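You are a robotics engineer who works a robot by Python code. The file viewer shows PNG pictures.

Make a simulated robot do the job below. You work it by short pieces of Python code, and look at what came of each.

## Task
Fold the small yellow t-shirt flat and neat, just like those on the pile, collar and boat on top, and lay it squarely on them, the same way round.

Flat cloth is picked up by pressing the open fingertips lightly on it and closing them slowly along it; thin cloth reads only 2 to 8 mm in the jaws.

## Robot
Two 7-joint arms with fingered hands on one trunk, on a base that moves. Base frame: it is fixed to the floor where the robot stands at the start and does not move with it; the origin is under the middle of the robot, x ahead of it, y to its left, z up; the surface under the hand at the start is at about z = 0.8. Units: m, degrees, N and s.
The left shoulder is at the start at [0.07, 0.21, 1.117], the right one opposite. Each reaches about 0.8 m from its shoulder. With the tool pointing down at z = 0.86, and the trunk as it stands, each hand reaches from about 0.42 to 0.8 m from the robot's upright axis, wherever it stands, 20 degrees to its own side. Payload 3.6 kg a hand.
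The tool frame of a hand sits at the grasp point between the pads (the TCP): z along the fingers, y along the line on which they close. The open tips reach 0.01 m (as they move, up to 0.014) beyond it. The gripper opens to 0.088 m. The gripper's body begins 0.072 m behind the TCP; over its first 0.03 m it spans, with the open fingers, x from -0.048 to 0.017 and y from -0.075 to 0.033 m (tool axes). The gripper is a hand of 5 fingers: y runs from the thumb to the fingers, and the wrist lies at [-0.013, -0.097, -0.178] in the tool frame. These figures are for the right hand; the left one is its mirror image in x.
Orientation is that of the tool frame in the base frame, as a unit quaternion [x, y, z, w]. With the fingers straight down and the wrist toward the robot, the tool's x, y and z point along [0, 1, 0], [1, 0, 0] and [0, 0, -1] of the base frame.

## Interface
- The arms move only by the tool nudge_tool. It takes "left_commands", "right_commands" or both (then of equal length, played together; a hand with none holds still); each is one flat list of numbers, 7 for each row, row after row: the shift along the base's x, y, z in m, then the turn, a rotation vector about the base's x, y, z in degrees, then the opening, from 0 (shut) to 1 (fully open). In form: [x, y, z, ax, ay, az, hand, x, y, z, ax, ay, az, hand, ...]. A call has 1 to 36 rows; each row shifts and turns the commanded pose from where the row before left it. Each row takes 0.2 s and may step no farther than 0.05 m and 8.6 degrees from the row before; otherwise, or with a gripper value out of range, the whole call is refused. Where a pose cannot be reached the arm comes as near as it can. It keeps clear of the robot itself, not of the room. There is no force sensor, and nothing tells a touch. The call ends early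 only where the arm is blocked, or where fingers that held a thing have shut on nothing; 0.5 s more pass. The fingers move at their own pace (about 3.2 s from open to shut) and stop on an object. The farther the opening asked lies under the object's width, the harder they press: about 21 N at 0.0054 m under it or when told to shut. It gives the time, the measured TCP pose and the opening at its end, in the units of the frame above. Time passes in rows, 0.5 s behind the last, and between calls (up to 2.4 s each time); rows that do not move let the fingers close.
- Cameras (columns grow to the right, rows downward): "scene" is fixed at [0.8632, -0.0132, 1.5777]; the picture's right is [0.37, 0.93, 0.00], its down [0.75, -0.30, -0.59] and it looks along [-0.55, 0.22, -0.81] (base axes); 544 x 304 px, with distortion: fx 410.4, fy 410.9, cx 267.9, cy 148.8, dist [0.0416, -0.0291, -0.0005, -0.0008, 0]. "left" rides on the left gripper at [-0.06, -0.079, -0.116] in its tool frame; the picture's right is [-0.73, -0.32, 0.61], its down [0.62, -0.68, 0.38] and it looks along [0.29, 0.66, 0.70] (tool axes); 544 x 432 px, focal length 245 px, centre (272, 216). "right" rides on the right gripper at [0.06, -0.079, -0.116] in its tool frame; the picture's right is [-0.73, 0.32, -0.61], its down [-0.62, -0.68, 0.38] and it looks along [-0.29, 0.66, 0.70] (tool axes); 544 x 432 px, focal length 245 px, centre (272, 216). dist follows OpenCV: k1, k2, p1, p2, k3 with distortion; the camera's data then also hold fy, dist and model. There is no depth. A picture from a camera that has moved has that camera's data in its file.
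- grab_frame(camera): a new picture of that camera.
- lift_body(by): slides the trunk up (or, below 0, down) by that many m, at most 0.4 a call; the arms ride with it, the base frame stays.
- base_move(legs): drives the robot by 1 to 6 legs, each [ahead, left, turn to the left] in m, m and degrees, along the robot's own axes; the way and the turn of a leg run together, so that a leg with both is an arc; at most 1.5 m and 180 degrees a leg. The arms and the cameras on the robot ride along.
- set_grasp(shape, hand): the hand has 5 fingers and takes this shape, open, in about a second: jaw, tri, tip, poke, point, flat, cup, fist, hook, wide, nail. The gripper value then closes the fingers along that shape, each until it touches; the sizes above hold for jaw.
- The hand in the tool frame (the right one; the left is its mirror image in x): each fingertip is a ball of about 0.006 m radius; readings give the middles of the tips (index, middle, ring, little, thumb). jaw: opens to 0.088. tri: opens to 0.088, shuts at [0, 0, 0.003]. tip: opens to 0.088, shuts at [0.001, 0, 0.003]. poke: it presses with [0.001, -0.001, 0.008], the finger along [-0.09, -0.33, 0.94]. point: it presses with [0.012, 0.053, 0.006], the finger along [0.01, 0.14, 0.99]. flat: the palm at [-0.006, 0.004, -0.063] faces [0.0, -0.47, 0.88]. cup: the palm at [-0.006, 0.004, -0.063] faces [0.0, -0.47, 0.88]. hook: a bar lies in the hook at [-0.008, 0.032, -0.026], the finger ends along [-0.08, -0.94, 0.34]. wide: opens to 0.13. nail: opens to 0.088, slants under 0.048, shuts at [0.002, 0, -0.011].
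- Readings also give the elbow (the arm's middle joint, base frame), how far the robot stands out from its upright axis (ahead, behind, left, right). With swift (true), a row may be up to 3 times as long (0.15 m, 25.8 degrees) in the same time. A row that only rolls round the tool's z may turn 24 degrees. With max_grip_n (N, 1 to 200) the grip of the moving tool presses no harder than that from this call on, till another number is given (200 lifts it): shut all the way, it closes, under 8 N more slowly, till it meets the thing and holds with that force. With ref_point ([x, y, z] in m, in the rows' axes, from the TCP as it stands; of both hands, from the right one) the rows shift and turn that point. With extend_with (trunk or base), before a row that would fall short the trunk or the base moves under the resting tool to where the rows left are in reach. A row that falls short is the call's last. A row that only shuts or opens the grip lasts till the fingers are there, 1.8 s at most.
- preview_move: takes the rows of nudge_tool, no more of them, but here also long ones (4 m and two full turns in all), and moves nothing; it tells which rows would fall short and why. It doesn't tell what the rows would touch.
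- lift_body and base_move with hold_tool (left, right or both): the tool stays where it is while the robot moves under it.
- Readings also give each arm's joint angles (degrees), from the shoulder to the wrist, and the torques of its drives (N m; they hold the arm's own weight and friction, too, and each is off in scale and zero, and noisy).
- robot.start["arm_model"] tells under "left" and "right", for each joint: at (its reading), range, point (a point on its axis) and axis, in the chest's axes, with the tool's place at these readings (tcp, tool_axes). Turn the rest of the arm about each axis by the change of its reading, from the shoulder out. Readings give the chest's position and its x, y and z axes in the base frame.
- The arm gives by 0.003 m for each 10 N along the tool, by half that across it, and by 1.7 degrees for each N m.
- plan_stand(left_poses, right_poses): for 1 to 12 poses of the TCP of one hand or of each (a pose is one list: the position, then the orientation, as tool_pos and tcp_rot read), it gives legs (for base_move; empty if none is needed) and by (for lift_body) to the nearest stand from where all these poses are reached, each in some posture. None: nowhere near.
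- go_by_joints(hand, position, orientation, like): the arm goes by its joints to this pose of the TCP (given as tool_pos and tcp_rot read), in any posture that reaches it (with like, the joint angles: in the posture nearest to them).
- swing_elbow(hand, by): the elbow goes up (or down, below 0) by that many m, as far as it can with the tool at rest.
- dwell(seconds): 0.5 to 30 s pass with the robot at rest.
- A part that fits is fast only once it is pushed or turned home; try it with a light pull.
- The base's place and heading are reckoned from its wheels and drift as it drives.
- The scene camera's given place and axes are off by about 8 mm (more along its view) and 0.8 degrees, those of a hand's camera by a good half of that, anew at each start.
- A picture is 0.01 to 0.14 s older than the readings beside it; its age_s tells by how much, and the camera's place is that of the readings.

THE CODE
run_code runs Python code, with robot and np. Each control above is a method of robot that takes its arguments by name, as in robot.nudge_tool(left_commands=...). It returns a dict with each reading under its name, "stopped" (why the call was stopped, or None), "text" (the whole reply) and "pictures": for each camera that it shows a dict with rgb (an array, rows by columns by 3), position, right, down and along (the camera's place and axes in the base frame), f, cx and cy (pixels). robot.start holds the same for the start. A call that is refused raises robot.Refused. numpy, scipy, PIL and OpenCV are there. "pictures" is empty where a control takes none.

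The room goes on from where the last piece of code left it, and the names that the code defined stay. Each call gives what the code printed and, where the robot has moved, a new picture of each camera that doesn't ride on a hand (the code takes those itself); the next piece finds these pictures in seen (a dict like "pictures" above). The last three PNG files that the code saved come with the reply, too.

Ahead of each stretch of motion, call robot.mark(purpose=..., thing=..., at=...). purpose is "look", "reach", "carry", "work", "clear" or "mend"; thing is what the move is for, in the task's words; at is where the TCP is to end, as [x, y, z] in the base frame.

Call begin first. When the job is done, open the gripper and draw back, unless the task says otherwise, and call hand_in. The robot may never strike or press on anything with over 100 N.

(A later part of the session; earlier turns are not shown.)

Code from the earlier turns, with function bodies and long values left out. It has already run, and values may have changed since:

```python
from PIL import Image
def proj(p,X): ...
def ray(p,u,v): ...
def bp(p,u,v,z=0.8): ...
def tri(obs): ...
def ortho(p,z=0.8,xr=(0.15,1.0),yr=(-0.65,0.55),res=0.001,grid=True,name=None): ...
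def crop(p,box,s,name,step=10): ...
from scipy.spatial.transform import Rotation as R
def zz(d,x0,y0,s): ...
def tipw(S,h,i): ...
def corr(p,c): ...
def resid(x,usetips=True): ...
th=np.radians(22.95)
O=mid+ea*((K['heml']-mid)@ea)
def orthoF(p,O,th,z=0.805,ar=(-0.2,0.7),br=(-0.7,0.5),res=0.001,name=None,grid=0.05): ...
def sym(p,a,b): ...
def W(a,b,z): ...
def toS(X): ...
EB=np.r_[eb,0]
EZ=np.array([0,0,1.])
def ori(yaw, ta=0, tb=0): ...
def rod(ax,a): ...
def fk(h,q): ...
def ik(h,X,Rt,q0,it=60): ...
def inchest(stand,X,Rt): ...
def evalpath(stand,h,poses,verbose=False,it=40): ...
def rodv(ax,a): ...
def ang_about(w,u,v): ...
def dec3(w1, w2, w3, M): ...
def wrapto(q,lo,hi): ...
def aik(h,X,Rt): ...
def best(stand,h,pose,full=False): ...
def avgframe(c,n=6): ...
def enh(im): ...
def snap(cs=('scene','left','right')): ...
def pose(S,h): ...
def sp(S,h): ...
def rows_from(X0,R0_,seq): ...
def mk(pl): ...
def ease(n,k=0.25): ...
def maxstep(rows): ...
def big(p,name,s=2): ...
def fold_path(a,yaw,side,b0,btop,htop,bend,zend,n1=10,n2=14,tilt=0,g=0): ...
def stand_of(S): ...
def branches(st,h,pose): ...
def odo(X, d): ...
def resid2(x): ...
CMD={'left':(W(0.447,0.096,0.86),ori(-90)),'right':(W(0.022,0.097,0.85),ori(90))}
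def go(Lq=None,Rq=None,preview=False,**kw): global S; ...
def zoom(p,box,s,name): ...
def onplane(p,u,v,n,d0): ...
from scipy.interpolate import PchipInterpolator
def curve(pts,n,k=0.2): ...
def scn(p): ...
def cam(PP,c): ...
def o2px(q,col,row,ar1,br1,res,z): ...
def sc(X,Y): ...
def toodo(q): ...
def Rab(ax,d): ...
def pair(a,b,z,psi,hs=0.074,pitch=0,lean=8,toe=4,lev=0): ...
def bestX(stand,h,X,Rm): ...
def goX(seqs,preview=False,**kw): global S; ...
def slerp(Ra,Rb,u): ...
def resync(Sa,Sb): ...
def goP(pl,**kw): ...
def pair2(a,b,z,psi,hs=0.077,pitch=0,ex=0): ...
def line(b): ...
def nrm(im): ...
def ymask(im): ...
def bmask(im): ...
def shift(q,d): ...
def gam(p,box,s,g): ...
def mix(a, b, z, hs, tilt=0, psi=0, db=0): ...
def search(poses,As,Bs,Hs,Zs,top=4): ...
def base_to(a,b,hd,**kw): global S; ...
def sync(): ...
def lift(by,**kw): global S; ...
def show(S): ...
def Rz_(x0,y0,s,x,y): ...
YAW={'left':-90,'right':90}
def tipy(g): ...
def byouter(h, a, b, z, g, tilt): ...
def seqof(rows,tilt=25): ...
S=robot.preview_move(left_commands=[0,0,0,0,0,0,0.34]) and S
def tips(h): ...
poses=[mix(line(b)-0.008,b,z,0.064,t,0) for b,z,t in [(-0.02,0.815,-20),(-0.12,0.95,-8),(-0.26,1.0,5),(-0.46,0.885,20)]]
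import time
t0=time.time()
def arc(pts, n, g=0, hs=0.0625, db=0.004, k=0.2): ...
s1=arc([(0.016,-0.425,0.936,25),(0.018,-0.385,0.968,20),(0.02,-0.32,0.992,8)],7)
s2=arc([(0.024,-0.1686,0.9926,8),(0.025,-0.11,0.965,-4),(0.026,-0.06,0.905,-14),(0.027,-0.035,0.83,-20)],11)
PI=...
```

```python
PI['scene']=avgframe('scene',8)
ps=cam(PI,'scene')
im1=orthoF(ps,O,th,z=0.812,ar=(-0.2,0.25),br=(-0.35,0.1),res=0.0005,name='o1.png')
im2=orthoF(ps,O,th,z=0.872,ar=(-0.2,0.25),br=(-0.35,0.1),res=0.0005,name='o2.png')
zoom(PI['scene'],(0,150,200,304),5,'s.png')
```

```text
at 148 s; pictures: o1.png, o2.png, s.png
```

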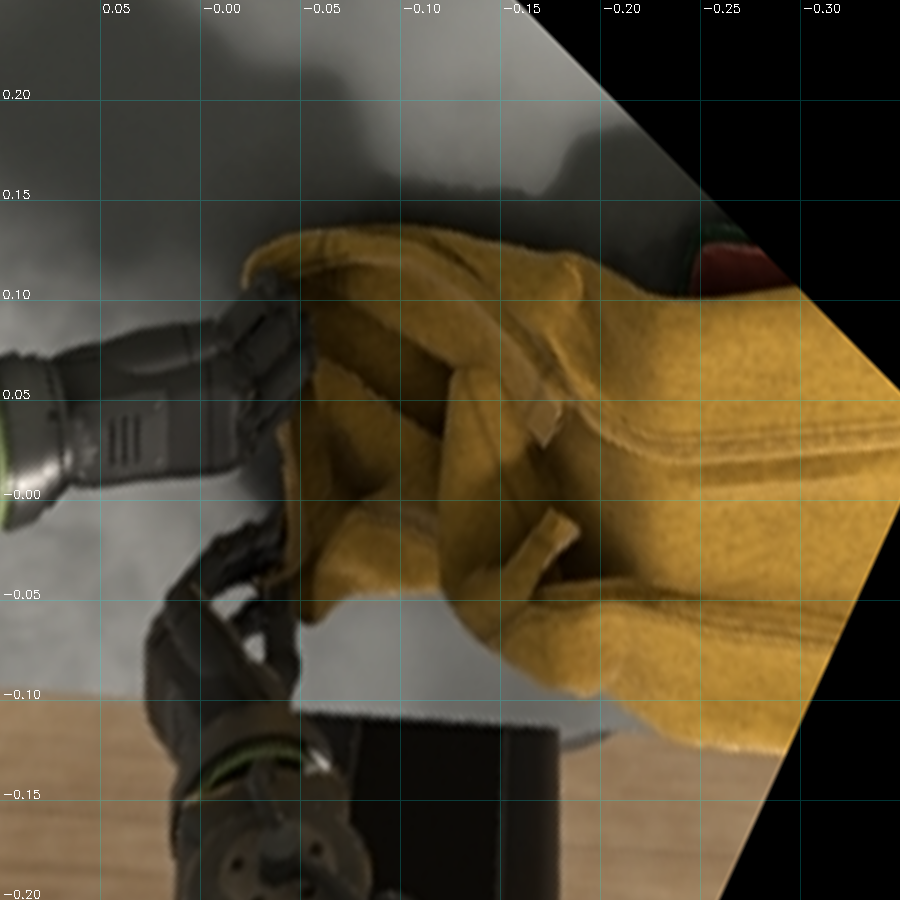

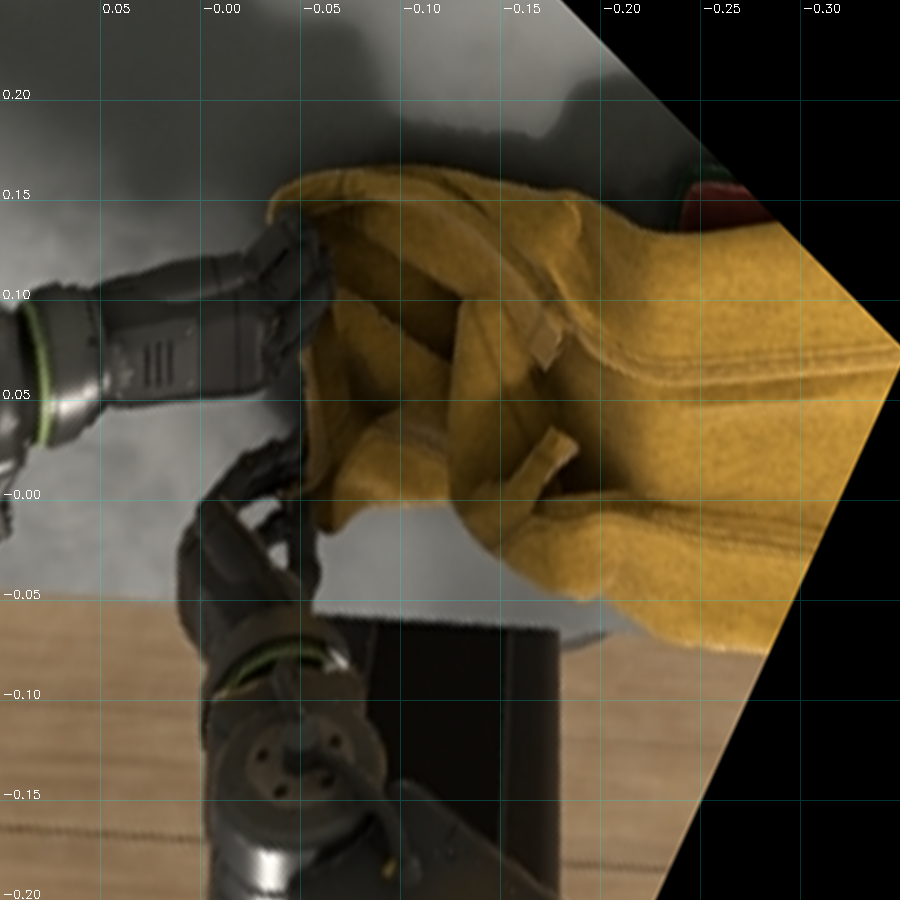

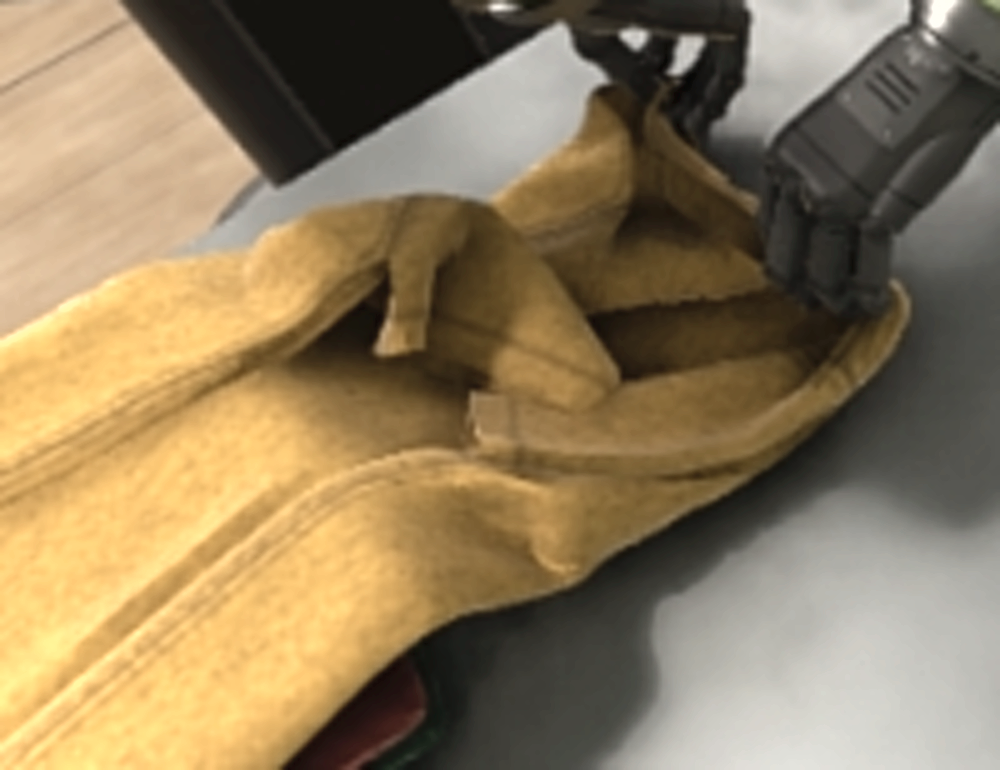

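```python
def cur(h):
    X,Rm=CMD[h]; return np.array(toS(X)),Rm
def path(h,pts,R1,n,g0,g1,k=0.25,r0=0.0,start=None):
    p0,R0_=cur(h) if start is None else (np.array(toS(start[0])),start[1])
    P,u=curve([p0]+[np.array(p,float) for p in pts],n,k)
    rv=R.from_matrix(R1@R0_.T).as_rotvec(); out=[]
    w=np.clip((np.arange(1,n+1)/n-r0)/(1-r0),0,1); w=0.5*w+0.5*(w*w*(3-2*w))
    for p,wi,i in zip(P,w,range(n)):
        out.append((W(*p),R.from_rotvec(rv*wi).as_matrix()@R0_,g0+(g1-g0)*(i+1)/n))
    return out
rel={}
for h in YAW:
    X,Rm=CMD[h]
    rel[h]=[(X+EB*db+EZ*dz,Rm,g) for db,dz,g in [(0.002,-0.004,0),(0.004,-0.009,0),(0.005,-0.011,0.06),(0.006,-0.011,0.12),(0.008,-0.010,0.18),(0.011,-0.009,0.24),(0.016,-0.007,0.30),(0.024,-0.004,0.33),(0.034,0.002,0.35)]]
rel['left']+=path('left',[(0.09,0.015,0.88),(0.085,0.0,0.99)],ori(-40,0),14,0.35,0.5,start=rel['left'][-1],r0=0.1)
rel['right']+=path('right',[(-0.036,-0.005,0.88),(-0.03,-0.09,0.965),(-0.02,-0.24,1.0)],ori(15,0),14,0.35,0.5,start=rel['right'][-1],r0=0.1)
goX(rel,preview=True)
```

```text
{'left_commands': (np.float64(0.0146), np.float64(5.31)), 'right_commands': (np.float64(0.033), np.float64(7.65))}
left hand would fall short: row 21, 22, 23 (row 21: joint 4 at its end (1 is at the shoulder); short by 0.006 m and 2.0 degrees; the last pose is in reach with the trunk moved by 0.1 m; with extend_with the robot looks for a place from which the rows are in reach)
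left fingertips at the last pose, as now bent (base frame): [[0.397, -0.031, 0.986], [0.4, -0.014, 0.987], [0.398, 0.0, 0.99], [0.404, 0.012, 1.0], [0.391, -0.023, 0.991]]
right fingertips at the last pose, as now bent (base frame): [[0.386, -0.274, 0.997], [0.401, -0.285, 0.996], [0.402, -0.3, 1.0], [0.411, -0.308, 1.01], [0.392, -0.283, 1.002]]
at 151 s; pictures: scene
```

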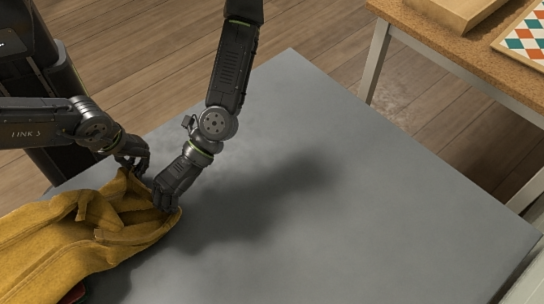

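```python
st=stand_of(S)
for stx in [st,(-0.46,-0.14,-10,1.206),(-0.48,-0.2,0,1.206)]:
    print('stand',np.round(stx,2))
    for h,pts,yaws in [('left',[(-0.05,-0.12,0.83),(0.03,-0.12,0.83),(0.11,-0.12,0.83),(0.03,-0.12,0.95),(0.1,0.0,0.98)],[-120,-90,-60,-30,0,30]),('right',[(-0.08,-0.14,0.85),(0.03,-0.12,0.83),(0.11,-0.12,0.83),(-0.03,-0.14,0.97),(-0.05,-0.42,0.88),(0.02,-0.42,0.88)],[-60,-30,0,30,60,90,120])]:
        print(h,yaws)
        for p in pts: print('  ',p,[f'{m}j{j}' for m,j in [bestX(stx,h,W(*p),ori(y)) for y in yaws]])
```

```text
stand [ -0.35  -0.1  -23.25   1.21]
left [-120, -90, -60, -30, 0, 30]
   (-0.05, -0.12, 0.83) ['15j4', '7j4', '2j4', '-6j6', '-4j3', '2j3']
   (0.03, -0.12, 0.83) ['29j4', '19j4', '12j4', '9j4', '0j6', '-4j7']
   (0.11, -0.12, 0.83) ['38j6', '34j4', '25j4', '20j4', '7j6', '5j6']
   (0.03, -0.12, 0.95) ['18j4', '7j4', '-99j0', '-99j0', '-99j0', '1j7']
   (0.1, 0.0, 0.98) ['18j3', '18j4', '7j4', '-99j0', '-99j0', '-3j6']
right [-60, -30, 0, 30, 60, 90, 120]
   (-0.08, -0.14, 0.85) ['-6j2', '-3j6', '4j2', '14j4', '18j4', '27j4', '34j6']
   (0.03, -0.12, 0.83) ['-5j2', '2j2', '13j6', '28j2', '36j6', '32j2', '21j2']
   (0.11, -0.12, 0.83) ['-6j6', '5j2', '17j6', '27j2', '27j2', '20j2', '5j2']
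   (-0.03, -0.14, 0.97) ['0j6', '6j2', '14j4', '12j4', '18j4', '29j4', '30j6']
   (-0.05, -0.42, 0.88) ['3j3', '8j4', '10j4', '18j4', '29j4', '28j6', '17j3']
   (0.02, -0.42, 0.88) ['8j6', '15j6', '23j4', '31j4', '40j6', '27j3', '13j6']
stand [ -0.46  -0.14 -10.     1.21]
left [-120, -90, -60, -30, 0, 30]
   (-0.05, -0.12, 0.83) ['37j6', '32j4', '23j4', '18j4', '7j6', '5j3']
   (0.03, -0.12, 0.83) ['30j6', '45j6', '39j4', '32j6', '15j6', '9j3']
   (0.11, -0.12, 0.83) ['17j6', '40j6', '48j6', '39j3', '24j6', '14j6']
   (0.03, -0.12, 0.95) ['26j5', '39j6', '28j4', '22j4', '15j6', '10j3']
   (0.1, 0.0, 0.98) ['10j6', '28j6', '37j6', '32j4', '20j3', '10j3']
right [-60, -30, 0, 30, 60, 90, 120]
   (-0.08, -0.14, 0.85) ['1j2', '6j2', '13j6', '24j6', '32j4', '42j3', '33j3']
   (0.03, -0.12, 0.83) ['-1j2', '8j6', '20j2', '33j2', '36j2', '31j6', '16j6']
   (0.11, -0.12, 0.83) ['-99j0', '8j2', '20j2', '26j2', '24j2', '-99j0', '-99j0']
   (-0.03, -0.14, 0.97) ['3j6', '11j2', '21j2', '28j4', '34j4', '39j6', '24j5']
   (-0.05, -0.42, 0.88) ['5j3', '11j6', '19j4', '26j4', '37j4', '30j6', '16j3']
   (0.02, -0.42, 0.88) ['9j6', '17j3', '33j6', '41j4', '42j6', '25j6', '8j6']
stand [-0.48 -0.2   0.    1.21]
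left [-120, -90, -60, -30, 0, 30]
   (-0.05, -0.12, 0.83) ['31j6', '43j6', '32j4', '25j4', '13j3', '7j3']
   (0.03, -0.12, 0.83) ['21j6', '40j6', '47j3', '38j3', '22j6', '12j3']
   (0.11, -0.12, 0.83) ['-99j0', '27j6', '46j6', '45j3', '29j3', '18j6']
   (0.03, -0.12, 0.95) ['17j5', '35j6', '40j4', '31j4', '20j3', '13j6']
   (0.1, 0.0, 0.98) ['-5j5', '18j6', '36j6', '38j6', '27j6', '15j6']
right [-60, -30, 0, 30, 60, 90, 120]
   (-0.08, -0.14, 0.85) ['0j2', '6j6', '13j3', '21j3', '34j4', '42j6', '36j6']
   (0.03, -0.12, 0.83) ['-2j6', '8j6', '20j2', '33j6', '38j2', '34j2', '19j2']
   (0.11, -0.12, 0.83) ['-99j0', '8j2', '21j2', '28j2', '28j2', '-99j0', '-99j0']
   (-0.03, -0.14, 0.97) ['2j2', '10j2', '20j6', '28j3', '35j4', '41j3', '26j6']
   (-0.05, -0.42, 0.88) ['3j6', '6j6', '14j4', '19j4', '29j4', '35j6', '21j6']
   (0.02, -0.42, 0.88) ['6j6', '12j6', '27j6', '34j4', '45j6', '30j6', '15j6']
at 151 s; pictures: none, as the robot has not moved
```

```python
for h in YAW: rel[h]=rel[h][:9]
rel['left']+=path('left',[(0.095,0.015,0.87),(0.13,-0.03,0.96)],ori(-90,0),12,0.35,0.5,start=rel['left'][-1],r0=0.1)
rel['right']+=path('right',[(-0.036,-0.005,0.88),(-0.035,-0.08,0.96),(-0.04,-0.2,0.985)],ori(30,0),12,0.35,0.5,start=rel['right'][-1],r0=0.1)
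if goX(rel,preview=True):
    robot.mark(purpose='mend',thing='sleeves of the small yellow t-shirt',at=[float(x) for x in rel['right'][-1][0]])
    goX(rel)
    PI={c:avgframe(c,5) for c in ('left','right','scene')}
    big(PI['right'],'r.png',2); big(PI['left'],'l.png',2); zoom(PI['scene'],(0,130,220,304),5,'s.png')
```

```text
{'left_commands': (np.float64(0.0164), np.float64(2.31)), 'right_commands': (np.float64(0.0327), np.float64(7.27))}
every row is in reach
left fingertips at the last pose, as now bent (base frame): [[0.441, -0.043, 0.956], [0.455, -0.035, 0.957], [0.465, -0.024, 0.96], [0.478, -0.021, 0.97], [0.443, -0.033, 0.961]]
right fingertips at the last pose, as now bent (base frame): [[0.35, -0.245, 0.982], [0.368, -0.252, 0.981], [0.372, -0.267, 0.985], [0.383, -0.272, 0.995], [0.358, -0.252, 0.987]]
t 159.7 stopped None
left [ 0.1294 -0.0321  0.9601] -89.9 [-0.  -0.2] w 0.0429 q [58, 81, -69, 120, 102, -52, -36] mid/thumb [0.0095, 0.0265, 0.0023] [0.0002, -0.0285, 0.0017]
right [-0.0404 -0.2017  0.9851] 30.0 [-0.2 -0. ] w 0.0433 q [83, 29, -94, 139, 48, -71, 63] mid/thumb [-0.0102, 0.0285, 0.0035] [-0.0004, -0.0277, 0.0031]
at 160 s; pictures: scene, r.png, l.png, s.png
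```

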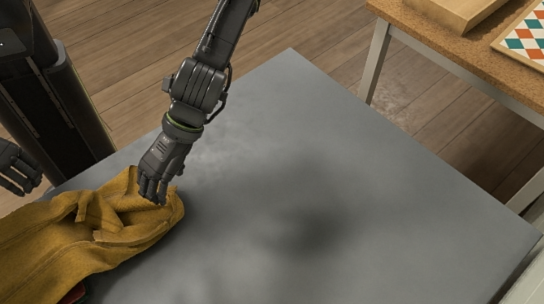

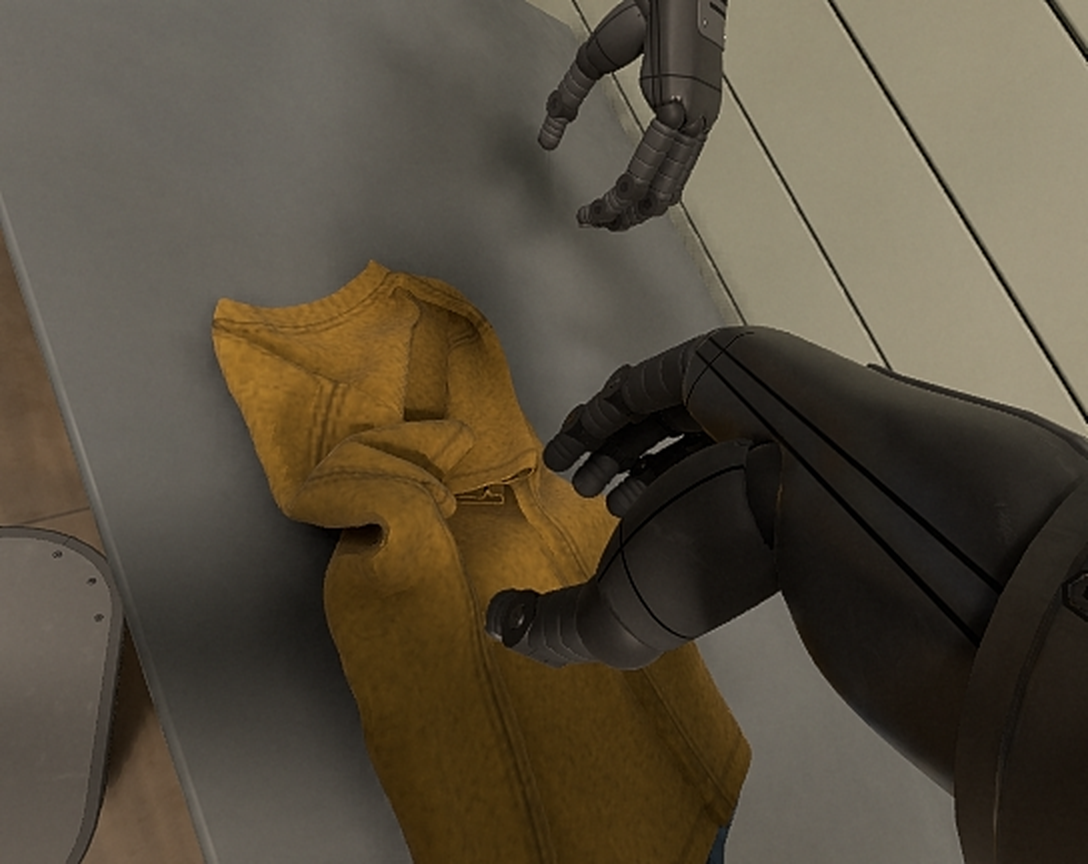

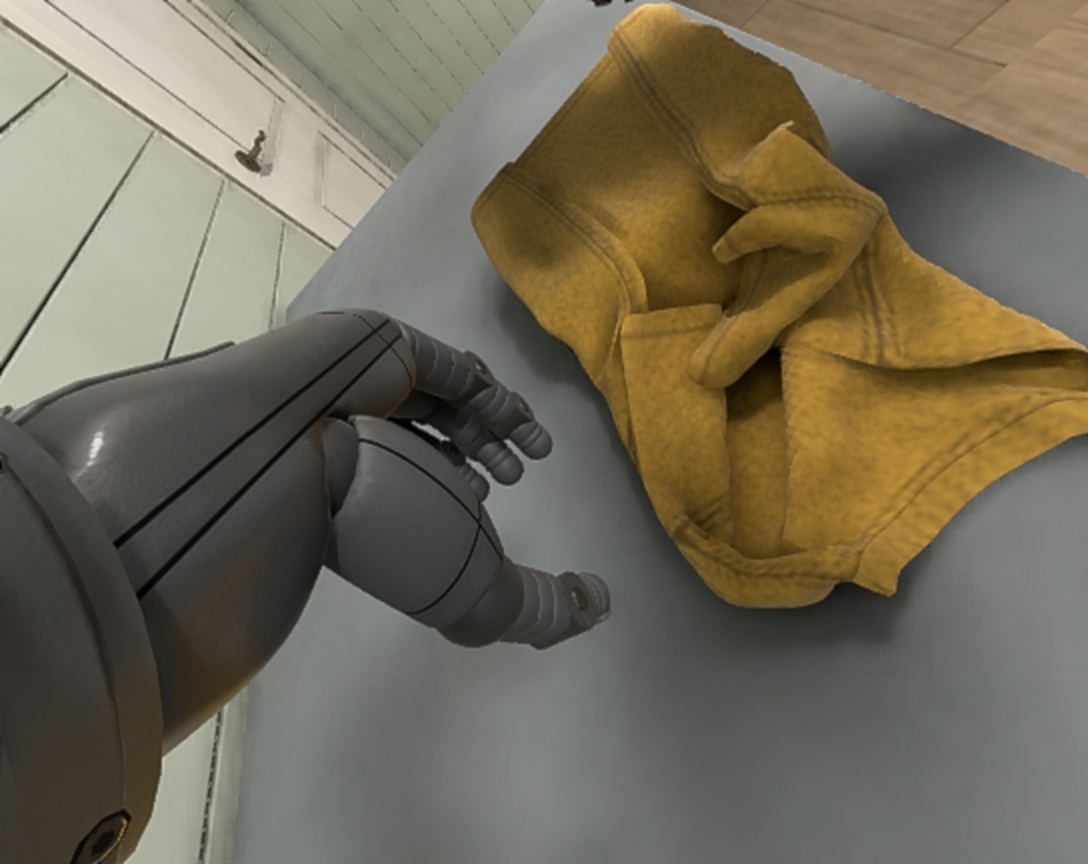

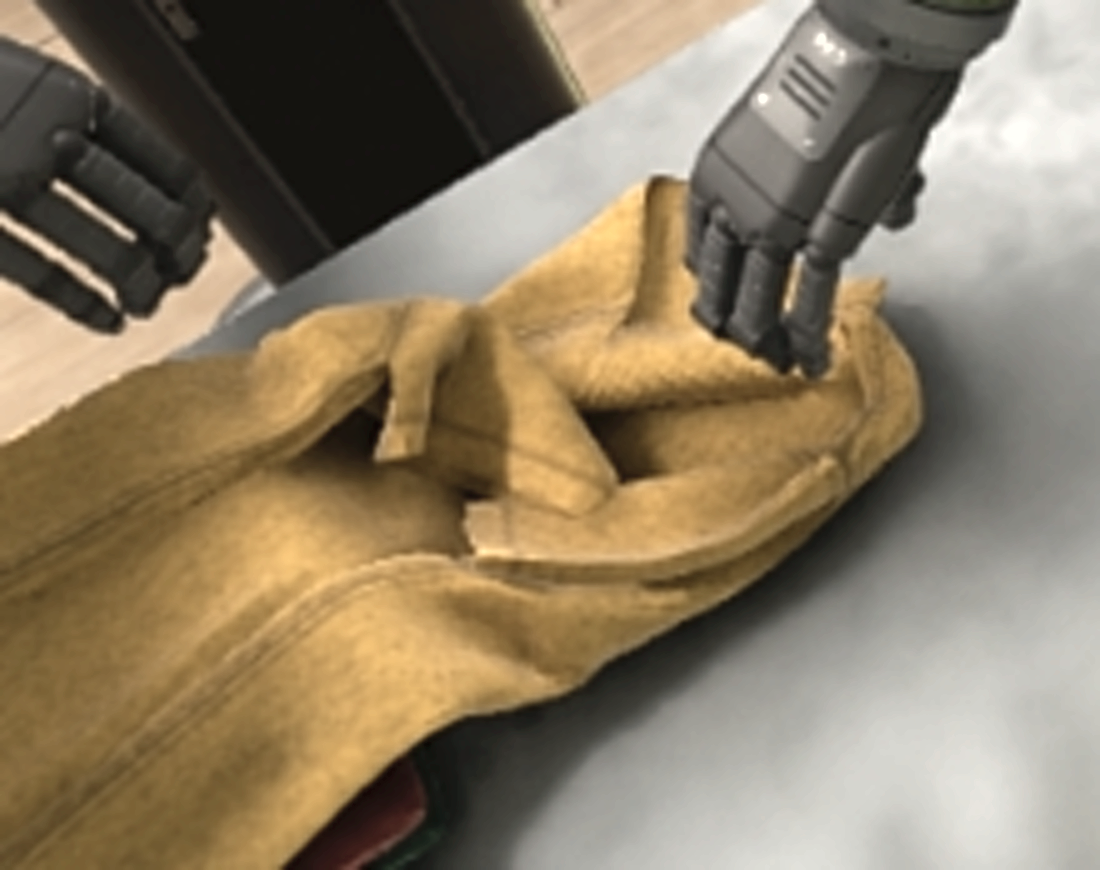

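```python
PI={c:avgframe(c,10) for c in ('left','right','scene')}
zoom(PI['right'],(95,120,295,310),5,'r1.png'); zoom(PI['left'],(280,40,544,310),4,'l1.png')
pl=cam(PI,'left'); pr=cam(PI,'right'); ps=cam(PI,'scene')
a=orthoF(pl,O,th,z=0.815,ar=(-0.15,0.2),br=(-0.3,0.05),res=0.0007); b=orthoF(pr,O,th,z=0.815,ar=(-0.15,0.2),br=(-0.3,0.05),res=0.0007); c=orthoF(ps,O,th,z=0.815,ar=(-0.15,0.2),br=(-0.3,0.05),res=0.0007)
Image.fromarray(np.hstack([enh(a),enh(b),enh(c)])).save('o1.png')
```

```text
at 160 s; pictures: r1.png, l1.png, o1.png
```

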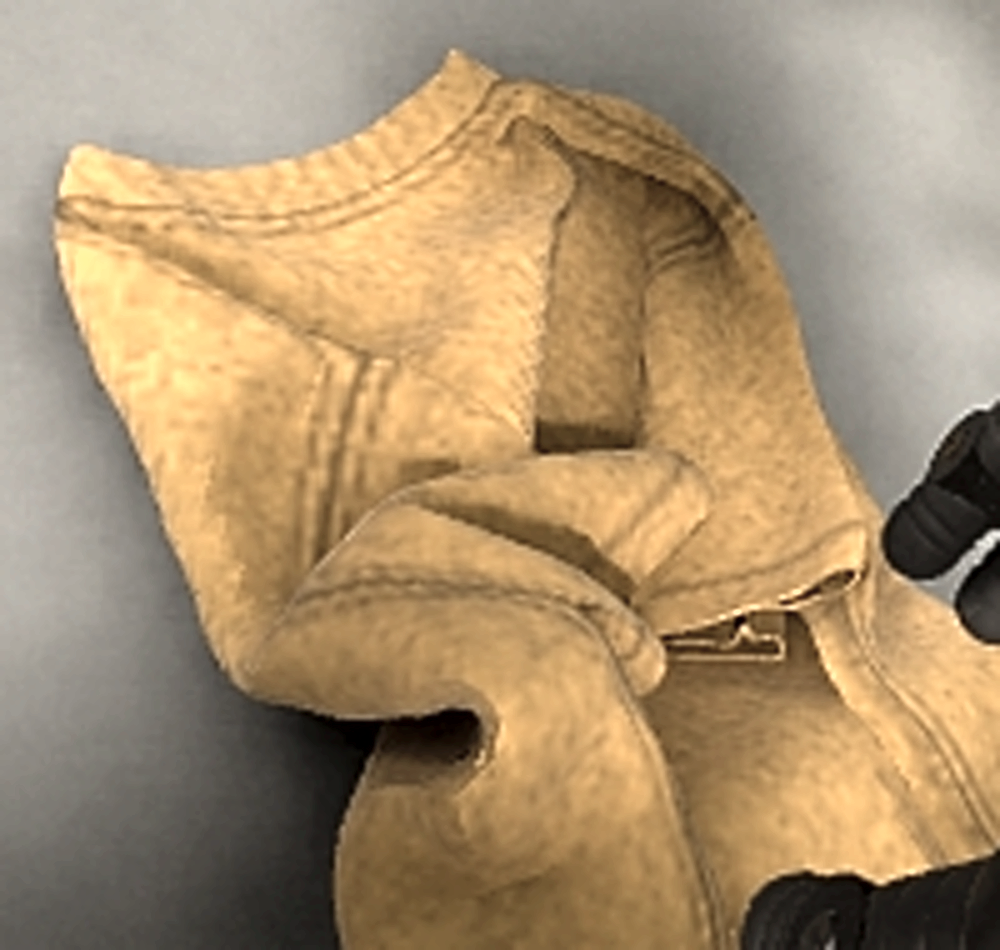

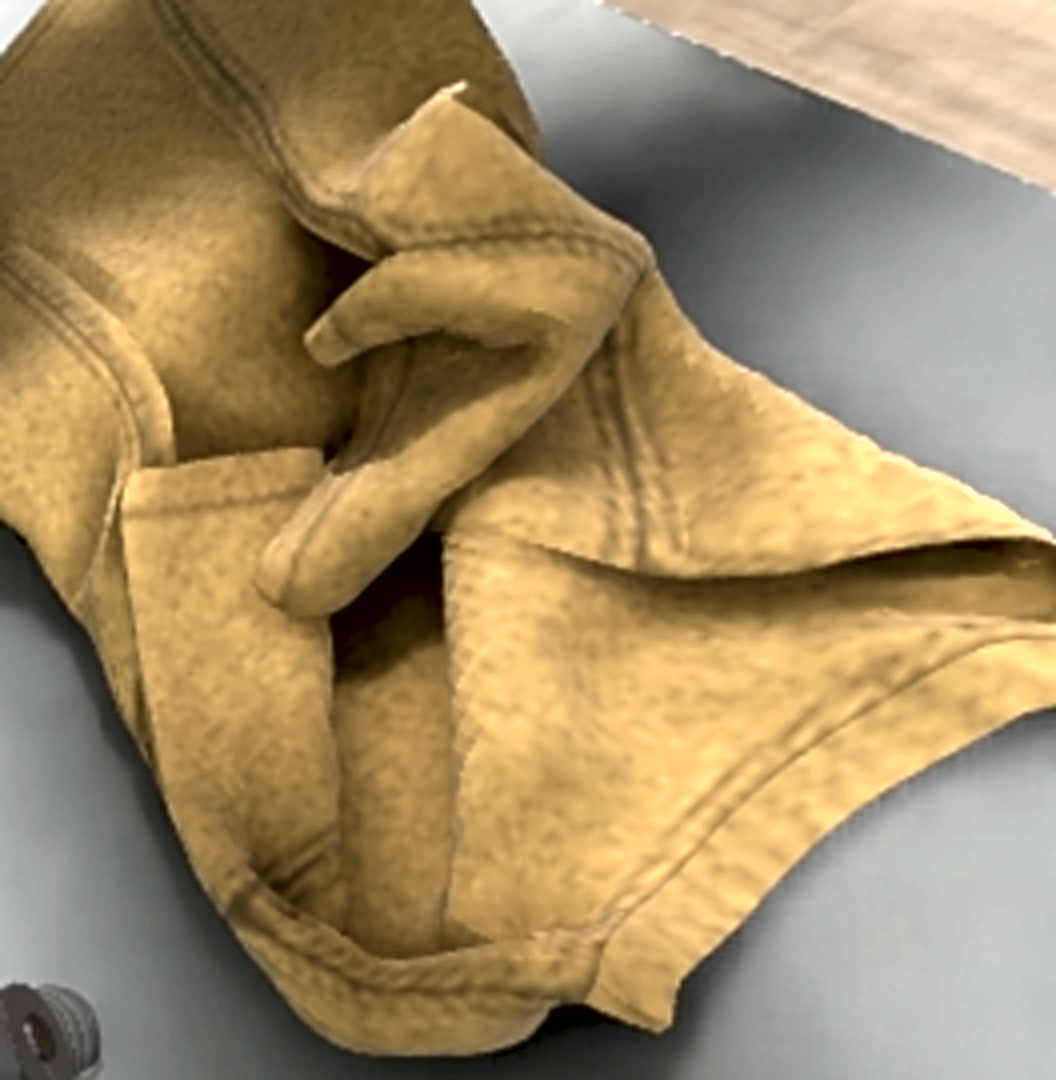

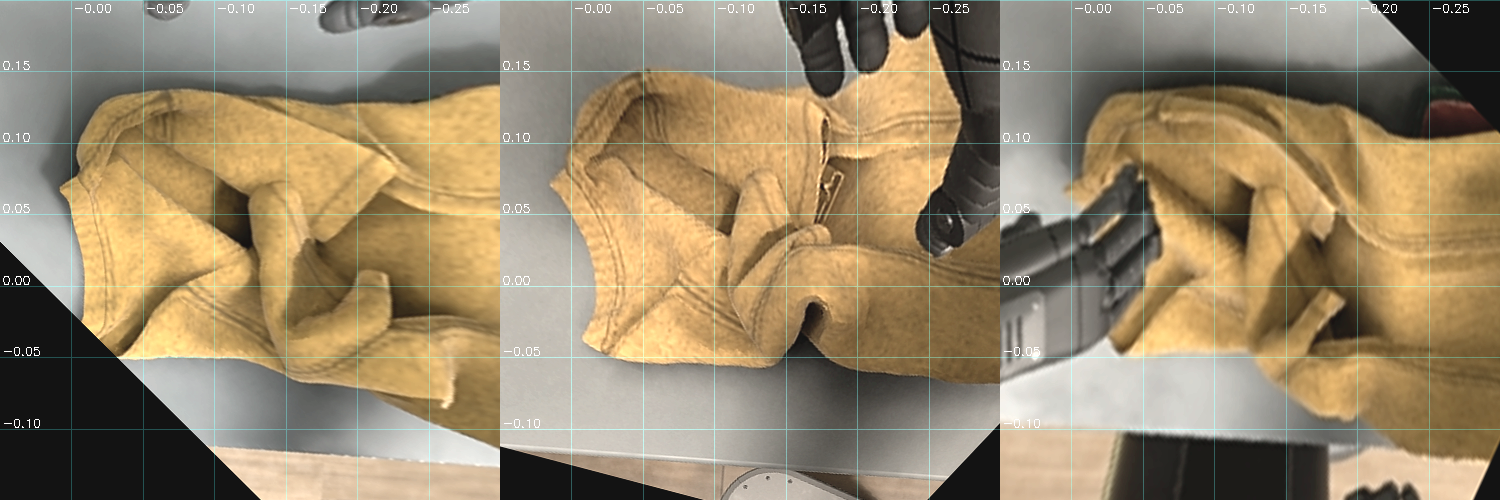

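```python
L_=lambda x,y:Rz_(280,40,4,x,y); R_=lambda x,y:Rz_(95,120,5,x,y)
for k,l,r in [('far seam top',(232,905),(750,215)),('near seam top',(655,572),(366,352)),('far collar tip',(668,1030),(453,48)),('far band',(600,945),(497,83)),('far cuff tip',(130,472),(865,535)),('far cuff other',(322,450),(640,610)),('near cuff tip',(275,590),(708,490)),('near cuff low',(312,345),(660,665)),('armhole apex',(648,262),(295,598)),('near armpit',(380,255),(590,605)),('ridge end',(445,535),(533,440))]:
    X,e=tri([(pl,*L_(*l)),(pr,*R_(*r))]); print(k,np.round(toS(X),4),np.round(e,4))
def match(pA,uv,pB,poly):
    # best crossing of the ray of uv with a polyline in the other picture
    best=None
    for (x0,y0),(x1,y1) in zip(poly[:-1],poly[1:]):
        for t in np.linspace(0,1,41):
            X,e=tri([(pA,*uv),(pB,x0+(x1-x0)*t,y0+(y1-y0)*t)])
            if best is None or e[0]<best[1]: best=(np.round(toS(X),4),round(e[0],4))
    return best
polyR=[R_(*p) for p in [(60,215),(140,250),(230,300),(310,340),(366,352),(410,365),(470,395),(530,435)]]
for l in [(1000,535),(900,548),(800,570),(720,578),(600,560),(520,538)]: print('near edge',l,match(pl,L_(*l),pr,polyR))
polyR=[R_(*p) for p in [(520,118),(560,148),(620,162),(690,195),(725,240)]]
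for l in [(530,935),(450,950),(390,960),(330,925),(270,885)]: print('far rim inner',l,match(pl,L_(*l),pr,polyR))
```

```text
far seam top [ 0.1298 -0.0612  0.8335] [0.0012 0.0012]
near seam top [ 0.0011 -0.074   0.8204] [0.0005 0.0005]
far collar tip [0.0669 0.0104 0.822 ] [0.0009 0.0009]
far band [ 0.0668 -0.008   0.8319] [0.0002 0.0002]
far cuff tip [ 0.0787 -0.1715  0.8684] [0.0001 0.0001]
far cuff other [ 0.0327 -0.1622  0.8305] [0.0004 0.0004]
near cuff tip [ 0.0706 -0.1375  0.8263] [0.0016 0.0016]
near cuff low [ 0.0171 -0.1777  0.8516] [0.0001 0.0001]
armhole apex [-0.0474 -0.1314  0.8421] [0.0008 0.0008]
near armpit [-0.0048 -0.1615  0.8747] [0.0012 0.0012]
ridge end [ 0.0272 -0.1114  0.8304] [0.0007 0.0007]
near edge (1000, 535) (array([-0.0424, -0.036 ,  0.8232]), 0.0)
near edge (900, 548) (array([-0.0315, -0.0457,  0.8212]), 0.0001)
near edge (800, 570) (array([-0.0188, -0.0557,  0.8165]), 0.0001)
near edge (720, 578) (array([-0.0082, -0.0654,  0.8151]), 0.0001)
near edge (600, 560) (array([ 0.0076, -0.082 ,  0.8256]), 0.0)
near edge (520, 538) (array([ 0.0166, -0.0969,  0.8314]), 0.0001)
far rim inner (530, 935) (array([ 0.0764, -0.0185,  0.8248]), 0.0001)
far rim inner (450, 950) (array([ 0.0927, -0.0262,  0.8202]), 0.0)
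far rim inner (390, 960) (array([ 0.1055, -0.0314,  0.8204]), 0.0001)
far rim inner (330, 925) (array([ 0.1118, -0.0442,  0.8272]), 0.0001)
far rim inner (270, 885) (array([ 0.1185, -0.0606,  0.8295]), 0.0001)
at 160 s; pictures: none, as the robot has not moved
```

```python
def oriT(yaw,t):
    # t>0: the fingers' jaw is the lower one (top leans to the fingers' side)
    Rm=ori(yaw); return Rm@R.from_rotvec([np.radians(t),0,0]).as_matrix()
Rt=oriT(45,20); print('check y z-comp',Rt[2,1], np.round(Rt[:,2],2))
pin={'left':(W(0.122,-0.043,0.817),oriT(-135,0)),'right':(W(-0.025,-0.069,0.824),oriT(45,20))}
st=stand_of(S)
print([bestX(st,h,*pin[h]) for h in pin])
for y in (-145,-135,-125,-115): print(y,bestX(st,'left',W(0.122,-0.043,0.817),oriT(y,0)))
for y,t in ((45,20),(45,15),(55,20),(55,15),(45,10)): print(y,t,bestX(st,'right',W(-0.025,-0.069,0.824),oriT(y,t)))
def hang(a,b,z,t=0,hs=0.133,psi=0,toe=0):
    Rp=Rab(EZ,psi); return {'left':(W(a,b,z)+Rp@EB*hs,oriT(psi-toe,t)),'right':(W(a,b,z)-Rp@EB*hs,oriT(psi+toe,t))}
for a0 in (-0.5,-0.55,-0.6):
  for zc in (1.207,1.3,1.4):
    stx=(a0,0.03,0,zc)
    print(a0,zc,[[f'{m}j{j}' for m,j in [bestX(stx,h,*p[h]) for h in YAW]] for p in (hang(-0.05,0.03,1.28,-10,toe=10),hang(0.05,0.03,1.18,-10,toe=10),hang(0.19,0.03,1.05,-10,toe=10))])
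for a0 in (-0.26,-0.3,-0.35):
  for zc in (1.117,1.207):
    stx=(a0,0.03,0,zc)
    print(a0,zc,[[f'{m}j{j}' for m,j in [bestX(stx,h,*p[h]) for h in YAW]] for p in (hang(0.19,0.03,1.05,-10,toe=10),hang(0.43,0.03,0.82,0,toe=10),hang(0.43,0.03,0.82,15,toe=10))])
```

```text
check y z-comp -0.3420201433256687 [-0.13 -0.32 -0.94]
[(27, 3), (16, 2)]
-145 (23, 3)
-135 (27, 3)
-125 (32, 6)
-115 (37, 6)
45 20 (16, 2)
45 15 (19, 6)
55 20 (17, 2)
55 15 (20, 6)
45 10 (21, 6)
-0.5 1.207 [['15j1', '15j6'], ['26j6', '26j6'], ['37j6', '36j6']]
-0.5 1.3 [['12j4', '12j4'], ['27j6', '26j6'], ['41j6', '40j6']]
-0.5 1.4 [['5j4', '6j4'], ['27j3', '27j3'], ['47j6', '47j3']]
-0.55 1.207 [['19j1', '19j1'], ['28j6', '29j6'], ['39j3', '40j6']]
-0.55 1.3 [['22j4', '22j4'], ['30j6', '30j6'], ['43j4', '43j4']]
-0.55 1.4 [['16j4', '16j4'], ['32j6', '32j6'], ['27j4', '27j4']]
-0.6 1.207 [['24j1', '23j6'], ['30j3', '31j3'], ['-99j0', '-99j0']]
-0.6 1.3 [['25j6', '25j6'], ['33j6', '34j6'], ['-99j0', '-99j0']]
-0.6 1.4 [['27j6', '26j6'], ['36j6', '37j6'], ['-99j0', '-99j0']]
-0.26 1.117 [['8j4', '8j4'], ['40j6', '40j3'], ['23j4', '22j4']]
-0.26 1.207 [['5j4', '5j4'], ['36j4', '36j4'], ['-99j0', '-99j0']]
-0.3 1.117 [['16j4', '16j4'], ['27j4', '27j4'], ['-99j0', '-99j0']]
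-0.3 1.207 [['13j4', '14j4'], ['-99j0', '-99j0'], ['-99j0', '-99j0']]
-0.35 1.117 [['26j6', '26j6'], ['-99j0', '-99j0'], ['-99j0', '-99j0']]
-0.35 1.207 [['25j4', '25j4'], ['-99j0', '-99j0'], ['-99j0', '-99j0']]
at 160 s; pictures: none, as the robot has not moved
```

```python
polyR=[R_(*p) for p in [(65,200),(150,210),(250,218),(340,200),(420,160),(480,105)]]
for l in [(1020,637),(950,655),(850,725),(760,800),(680,865)]: print('stitch',l,match(pl,L_(*l),pr,polyR))
def byfinger(yaw,t,a,b,z,g):
    Rm=oriT(yaw,t); return (W(a,b,z)-Rm@np.array([0,tipy(g),0.003]),Rm,g)
nh=np.array([0.7071,0.7071]); E=np.array([-0.0185,-0.056])
r0=byfinger(45,20,*(E+0.014*nh),0.8145,0.5)
pr0=np.array(toS(r0[0])); print(pr0)
sR=path('right',[(-0.035,-0.12,0.95),pr0+[0,-0.002,0.05],pr0],r0[1],12,0.5,0.5,k=0.3)
sR=[(X,(sR[min(11,int(i*1.3))][1]),g) for i,(X,Rm,g) in enumerate(sR)]
sL=path('left',[(0.121,-0.044,0.88),(0.119,-0.046,0.819)],oriT(-145,0),12,0.5,0.55,k=0.3)
Ls=path('left',[(0.119,-0.046,0.819)],oriT(-145,0),9,0.5,0.55); sL=[(X,Ls[min(8,i)][1],g) for i,(X,Rm,g) in enumerate(sL)]
Rs=path('right',[pr0],r0[1],9,0.5,0.5); sR=[(X,Rs[min(8,i)][1],g) for i,(X,Rm,g) in enumerate(sR)]
ok=goX({'left':sL,'right':sR},preview=True)
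```

```text
stitch (1020, 637) (array([-0.0337, -0.0213,  0.8104]), 0.0001)
stitch (950, 655) (array([-0.0233, -0.0251,  0.8116]), 0.0001)
stitch (850, 725) (array([-0.003 , -0.0257,  0.8049]), 0.0)
stitch (760, 800) (array([ 0.0201, -0.0229,  0.8032]), 0.0001)
stitch (680, 865) (array([ 0.0422, -0.0184,  0.8094]), 0.0001)
[-0.02664615 -0.06414615  0.82698115]
{'left_commands': (np.float64(0.0156), np.float64(7.62)), 'right_commands': (np.float64(0.0273), np.float64(3.46))}
every row is in reach
left fingertips at the last pose, as now bent (base frame): [[0.42, -0.071, 0.816], [0.433, -0.078, 0.816], [0.444, -0.086, 0.819], [0.453, -0.096, 0.829], [0.454, -0.027, 0.817]]
right fingertips at the last pose, as now bent (base frame): [[0.317, -0.098, 0.814], [0.331, -0.104, 0.814], [0.344, -0.108, 0.817], [0.358, -0.107, 0.826], [0.302, -0.149, 0.833]]
at 160 s; pictures: scene
```

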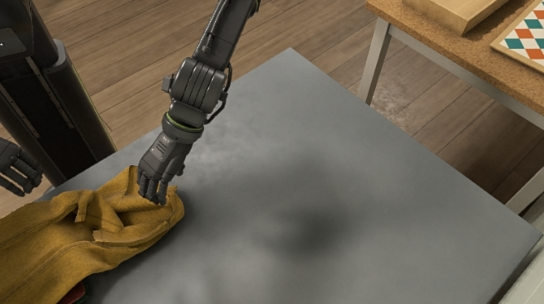

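```python
robot.mark(purpose='mend',thing='shoulder seams of the small yellow t-shirt',at=[float(x) for x in sR[-1][0]])
goX({'left':sL,'right':sR})
PI={c:avgframe(c,5) for c in ('left','right')}
zoom(PI['right'],(150,160,370,380),4,'r1.png'); zoom(PI['left'],(190,140,410,360),4,'l1.png'); print(tips('left'),tips('right'))
```

```text
t 162.6 stopped None
left [ 0.1181 -0.0487  0.8185] -145.0 [-0.1 -0.1] w 0.0467 q [56, 57, -82, 91, 110, -72, -99] mid/thumb [0.01, 0.0295, 0.003] [-0.0003, -0.0296, 0.0022]
right [-0.0267 -0.0659  0.8272] 44.7 [-14.7  14.4] w 0.0433 q [61, -5, -99, 97, 50, -74, 38] mid/thumb [-0.0102, 0.0285, 0.0035] [-0.0004, -0.0277, 0.0031]
[[0.0909, -0.0614, 0.8155], [0.0997, -0.0738, 0.8155], [0.1066, -0.0849, 0.8187], [0.1133, -0.0963, 0.8289], [0.1422, -0.0315, 0.8163]] [[-0.0119, -0.0447, 0.8143], [-0.0013, -0.0552, 0.8142], [0.0085, -0.064, 0.8176], [0.0213, -0.0687, 0.8261], [-0.0456, -0.0853, 0.8338]]
at 163 s; pictures: scene, r1.png, l1.png
```

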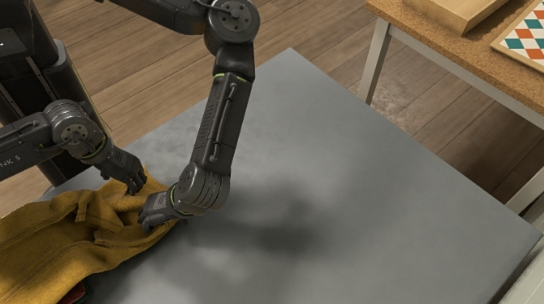

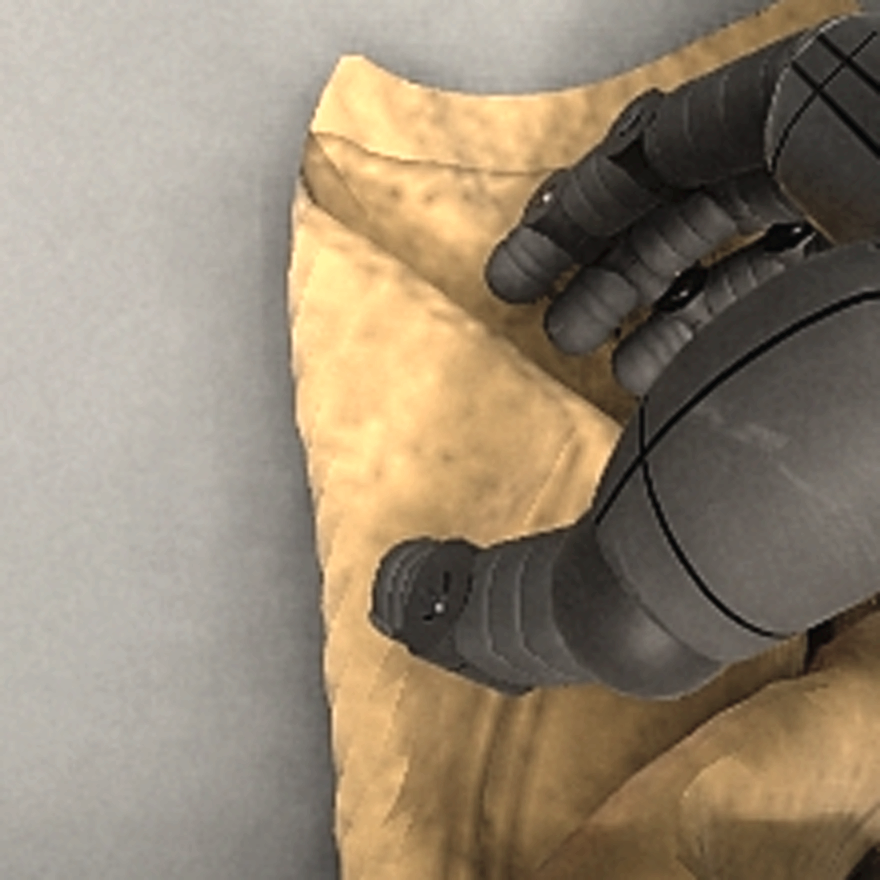

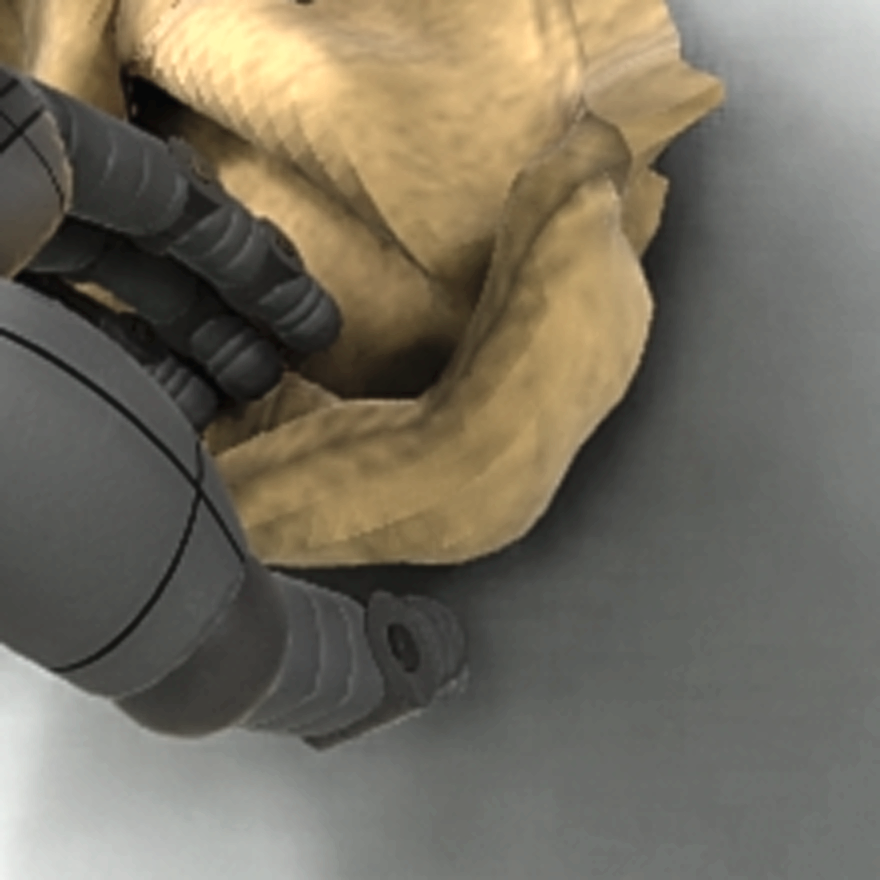

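```python
rows=[(0.009,0.8128,0.46),(0.003,0.8125,0.42),(-0.002,0.8125,0.37),(-0.006,0.8125,0.32),(-0.009,0.8125,0.27),(-0.011,0.813,0.22),(-0.012,0.8135,0.17),(-0.013,0.814,0.12),(-0.013,0.8145,0.07),(-0.013,0.815,0.02),(-0.013,0.815,0),(-0.013,0.815,0)]
sR=[byfinger(45,20,*(E+s*nh),z,g) for s,z,g in rows]
XL,RL=CMD['left']; XL1=W(0.120,-0.044,0.815)
sL=[(XL+(XL1-XL)*min(1,(i+1)/4),RL,max(0,0.5-0.05*i)) for i in range(12)]
sR+=path('right',[np.array(toS(sR[-1][0]))+[-0.004,0.012,0.06]],oriT(38,10),6,0,0,start=sR[-1])
sL+=path('left',[(0.128,-0.035,0.878)],oriT(-130,0),6,0,0,start=sL[-1])
if goX({'left':sL,'right':sR},preview=True):
    goX({'left':sL,'right':sR})
    PI={c:avgframe(c,4) for c in ('left','right','scene')}
    big(PI['right'],'r.png',2); big(PI['left'],'l.png',2); zoom(PI['scene'],(0,100,240,304),4,'s.png')
```

```text
{'left_commands': (np.float64(0.013), np.float64(3.06)), 'right_commands': (np.float64(0.0124), np.float64(2.49))}
every row is in reach
left fingertips at the last pose, as now bent (base frame): [[0.43, -0.063, 0.875], [0.444, -0.068, 0.875], [0.456, -0.072, 0.878], [0.468, -0.078, 0.888], [0.452, -0.008, 0.876]]
right fingertips at the last pose, as now bent (base frame): [[0.31, -0.094, 0.872], [0.323, -0.101, 0.872], [0.336, -0.107, 0.875], [0.348, -0.11, 0.885], [0.288, -0.144, 0.882]]
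t 167.3 stopped None
left [ 0.1262 -0.0376  0.8777] -130.1 [-0.2 -0. ] w 0.0072 q [59, 66, -77, 100, 112, -68, -84] mid/thumb [0.0094, 0.0074, 0.0019] [-0.002, 0.0013, -0.0016]
right [-0.0351 -0.0588  0.8807] 38.1 [-6.2  7.9] w 0.0068 q [63, -2, -97, 111, 41, -77, 53] mid/thumb [-0.0086, 0.0095, 0.0015] [0.0014, 0.0017, -0.002]
at 167 s; pictures: scene, r.png, l.png, s.png
```

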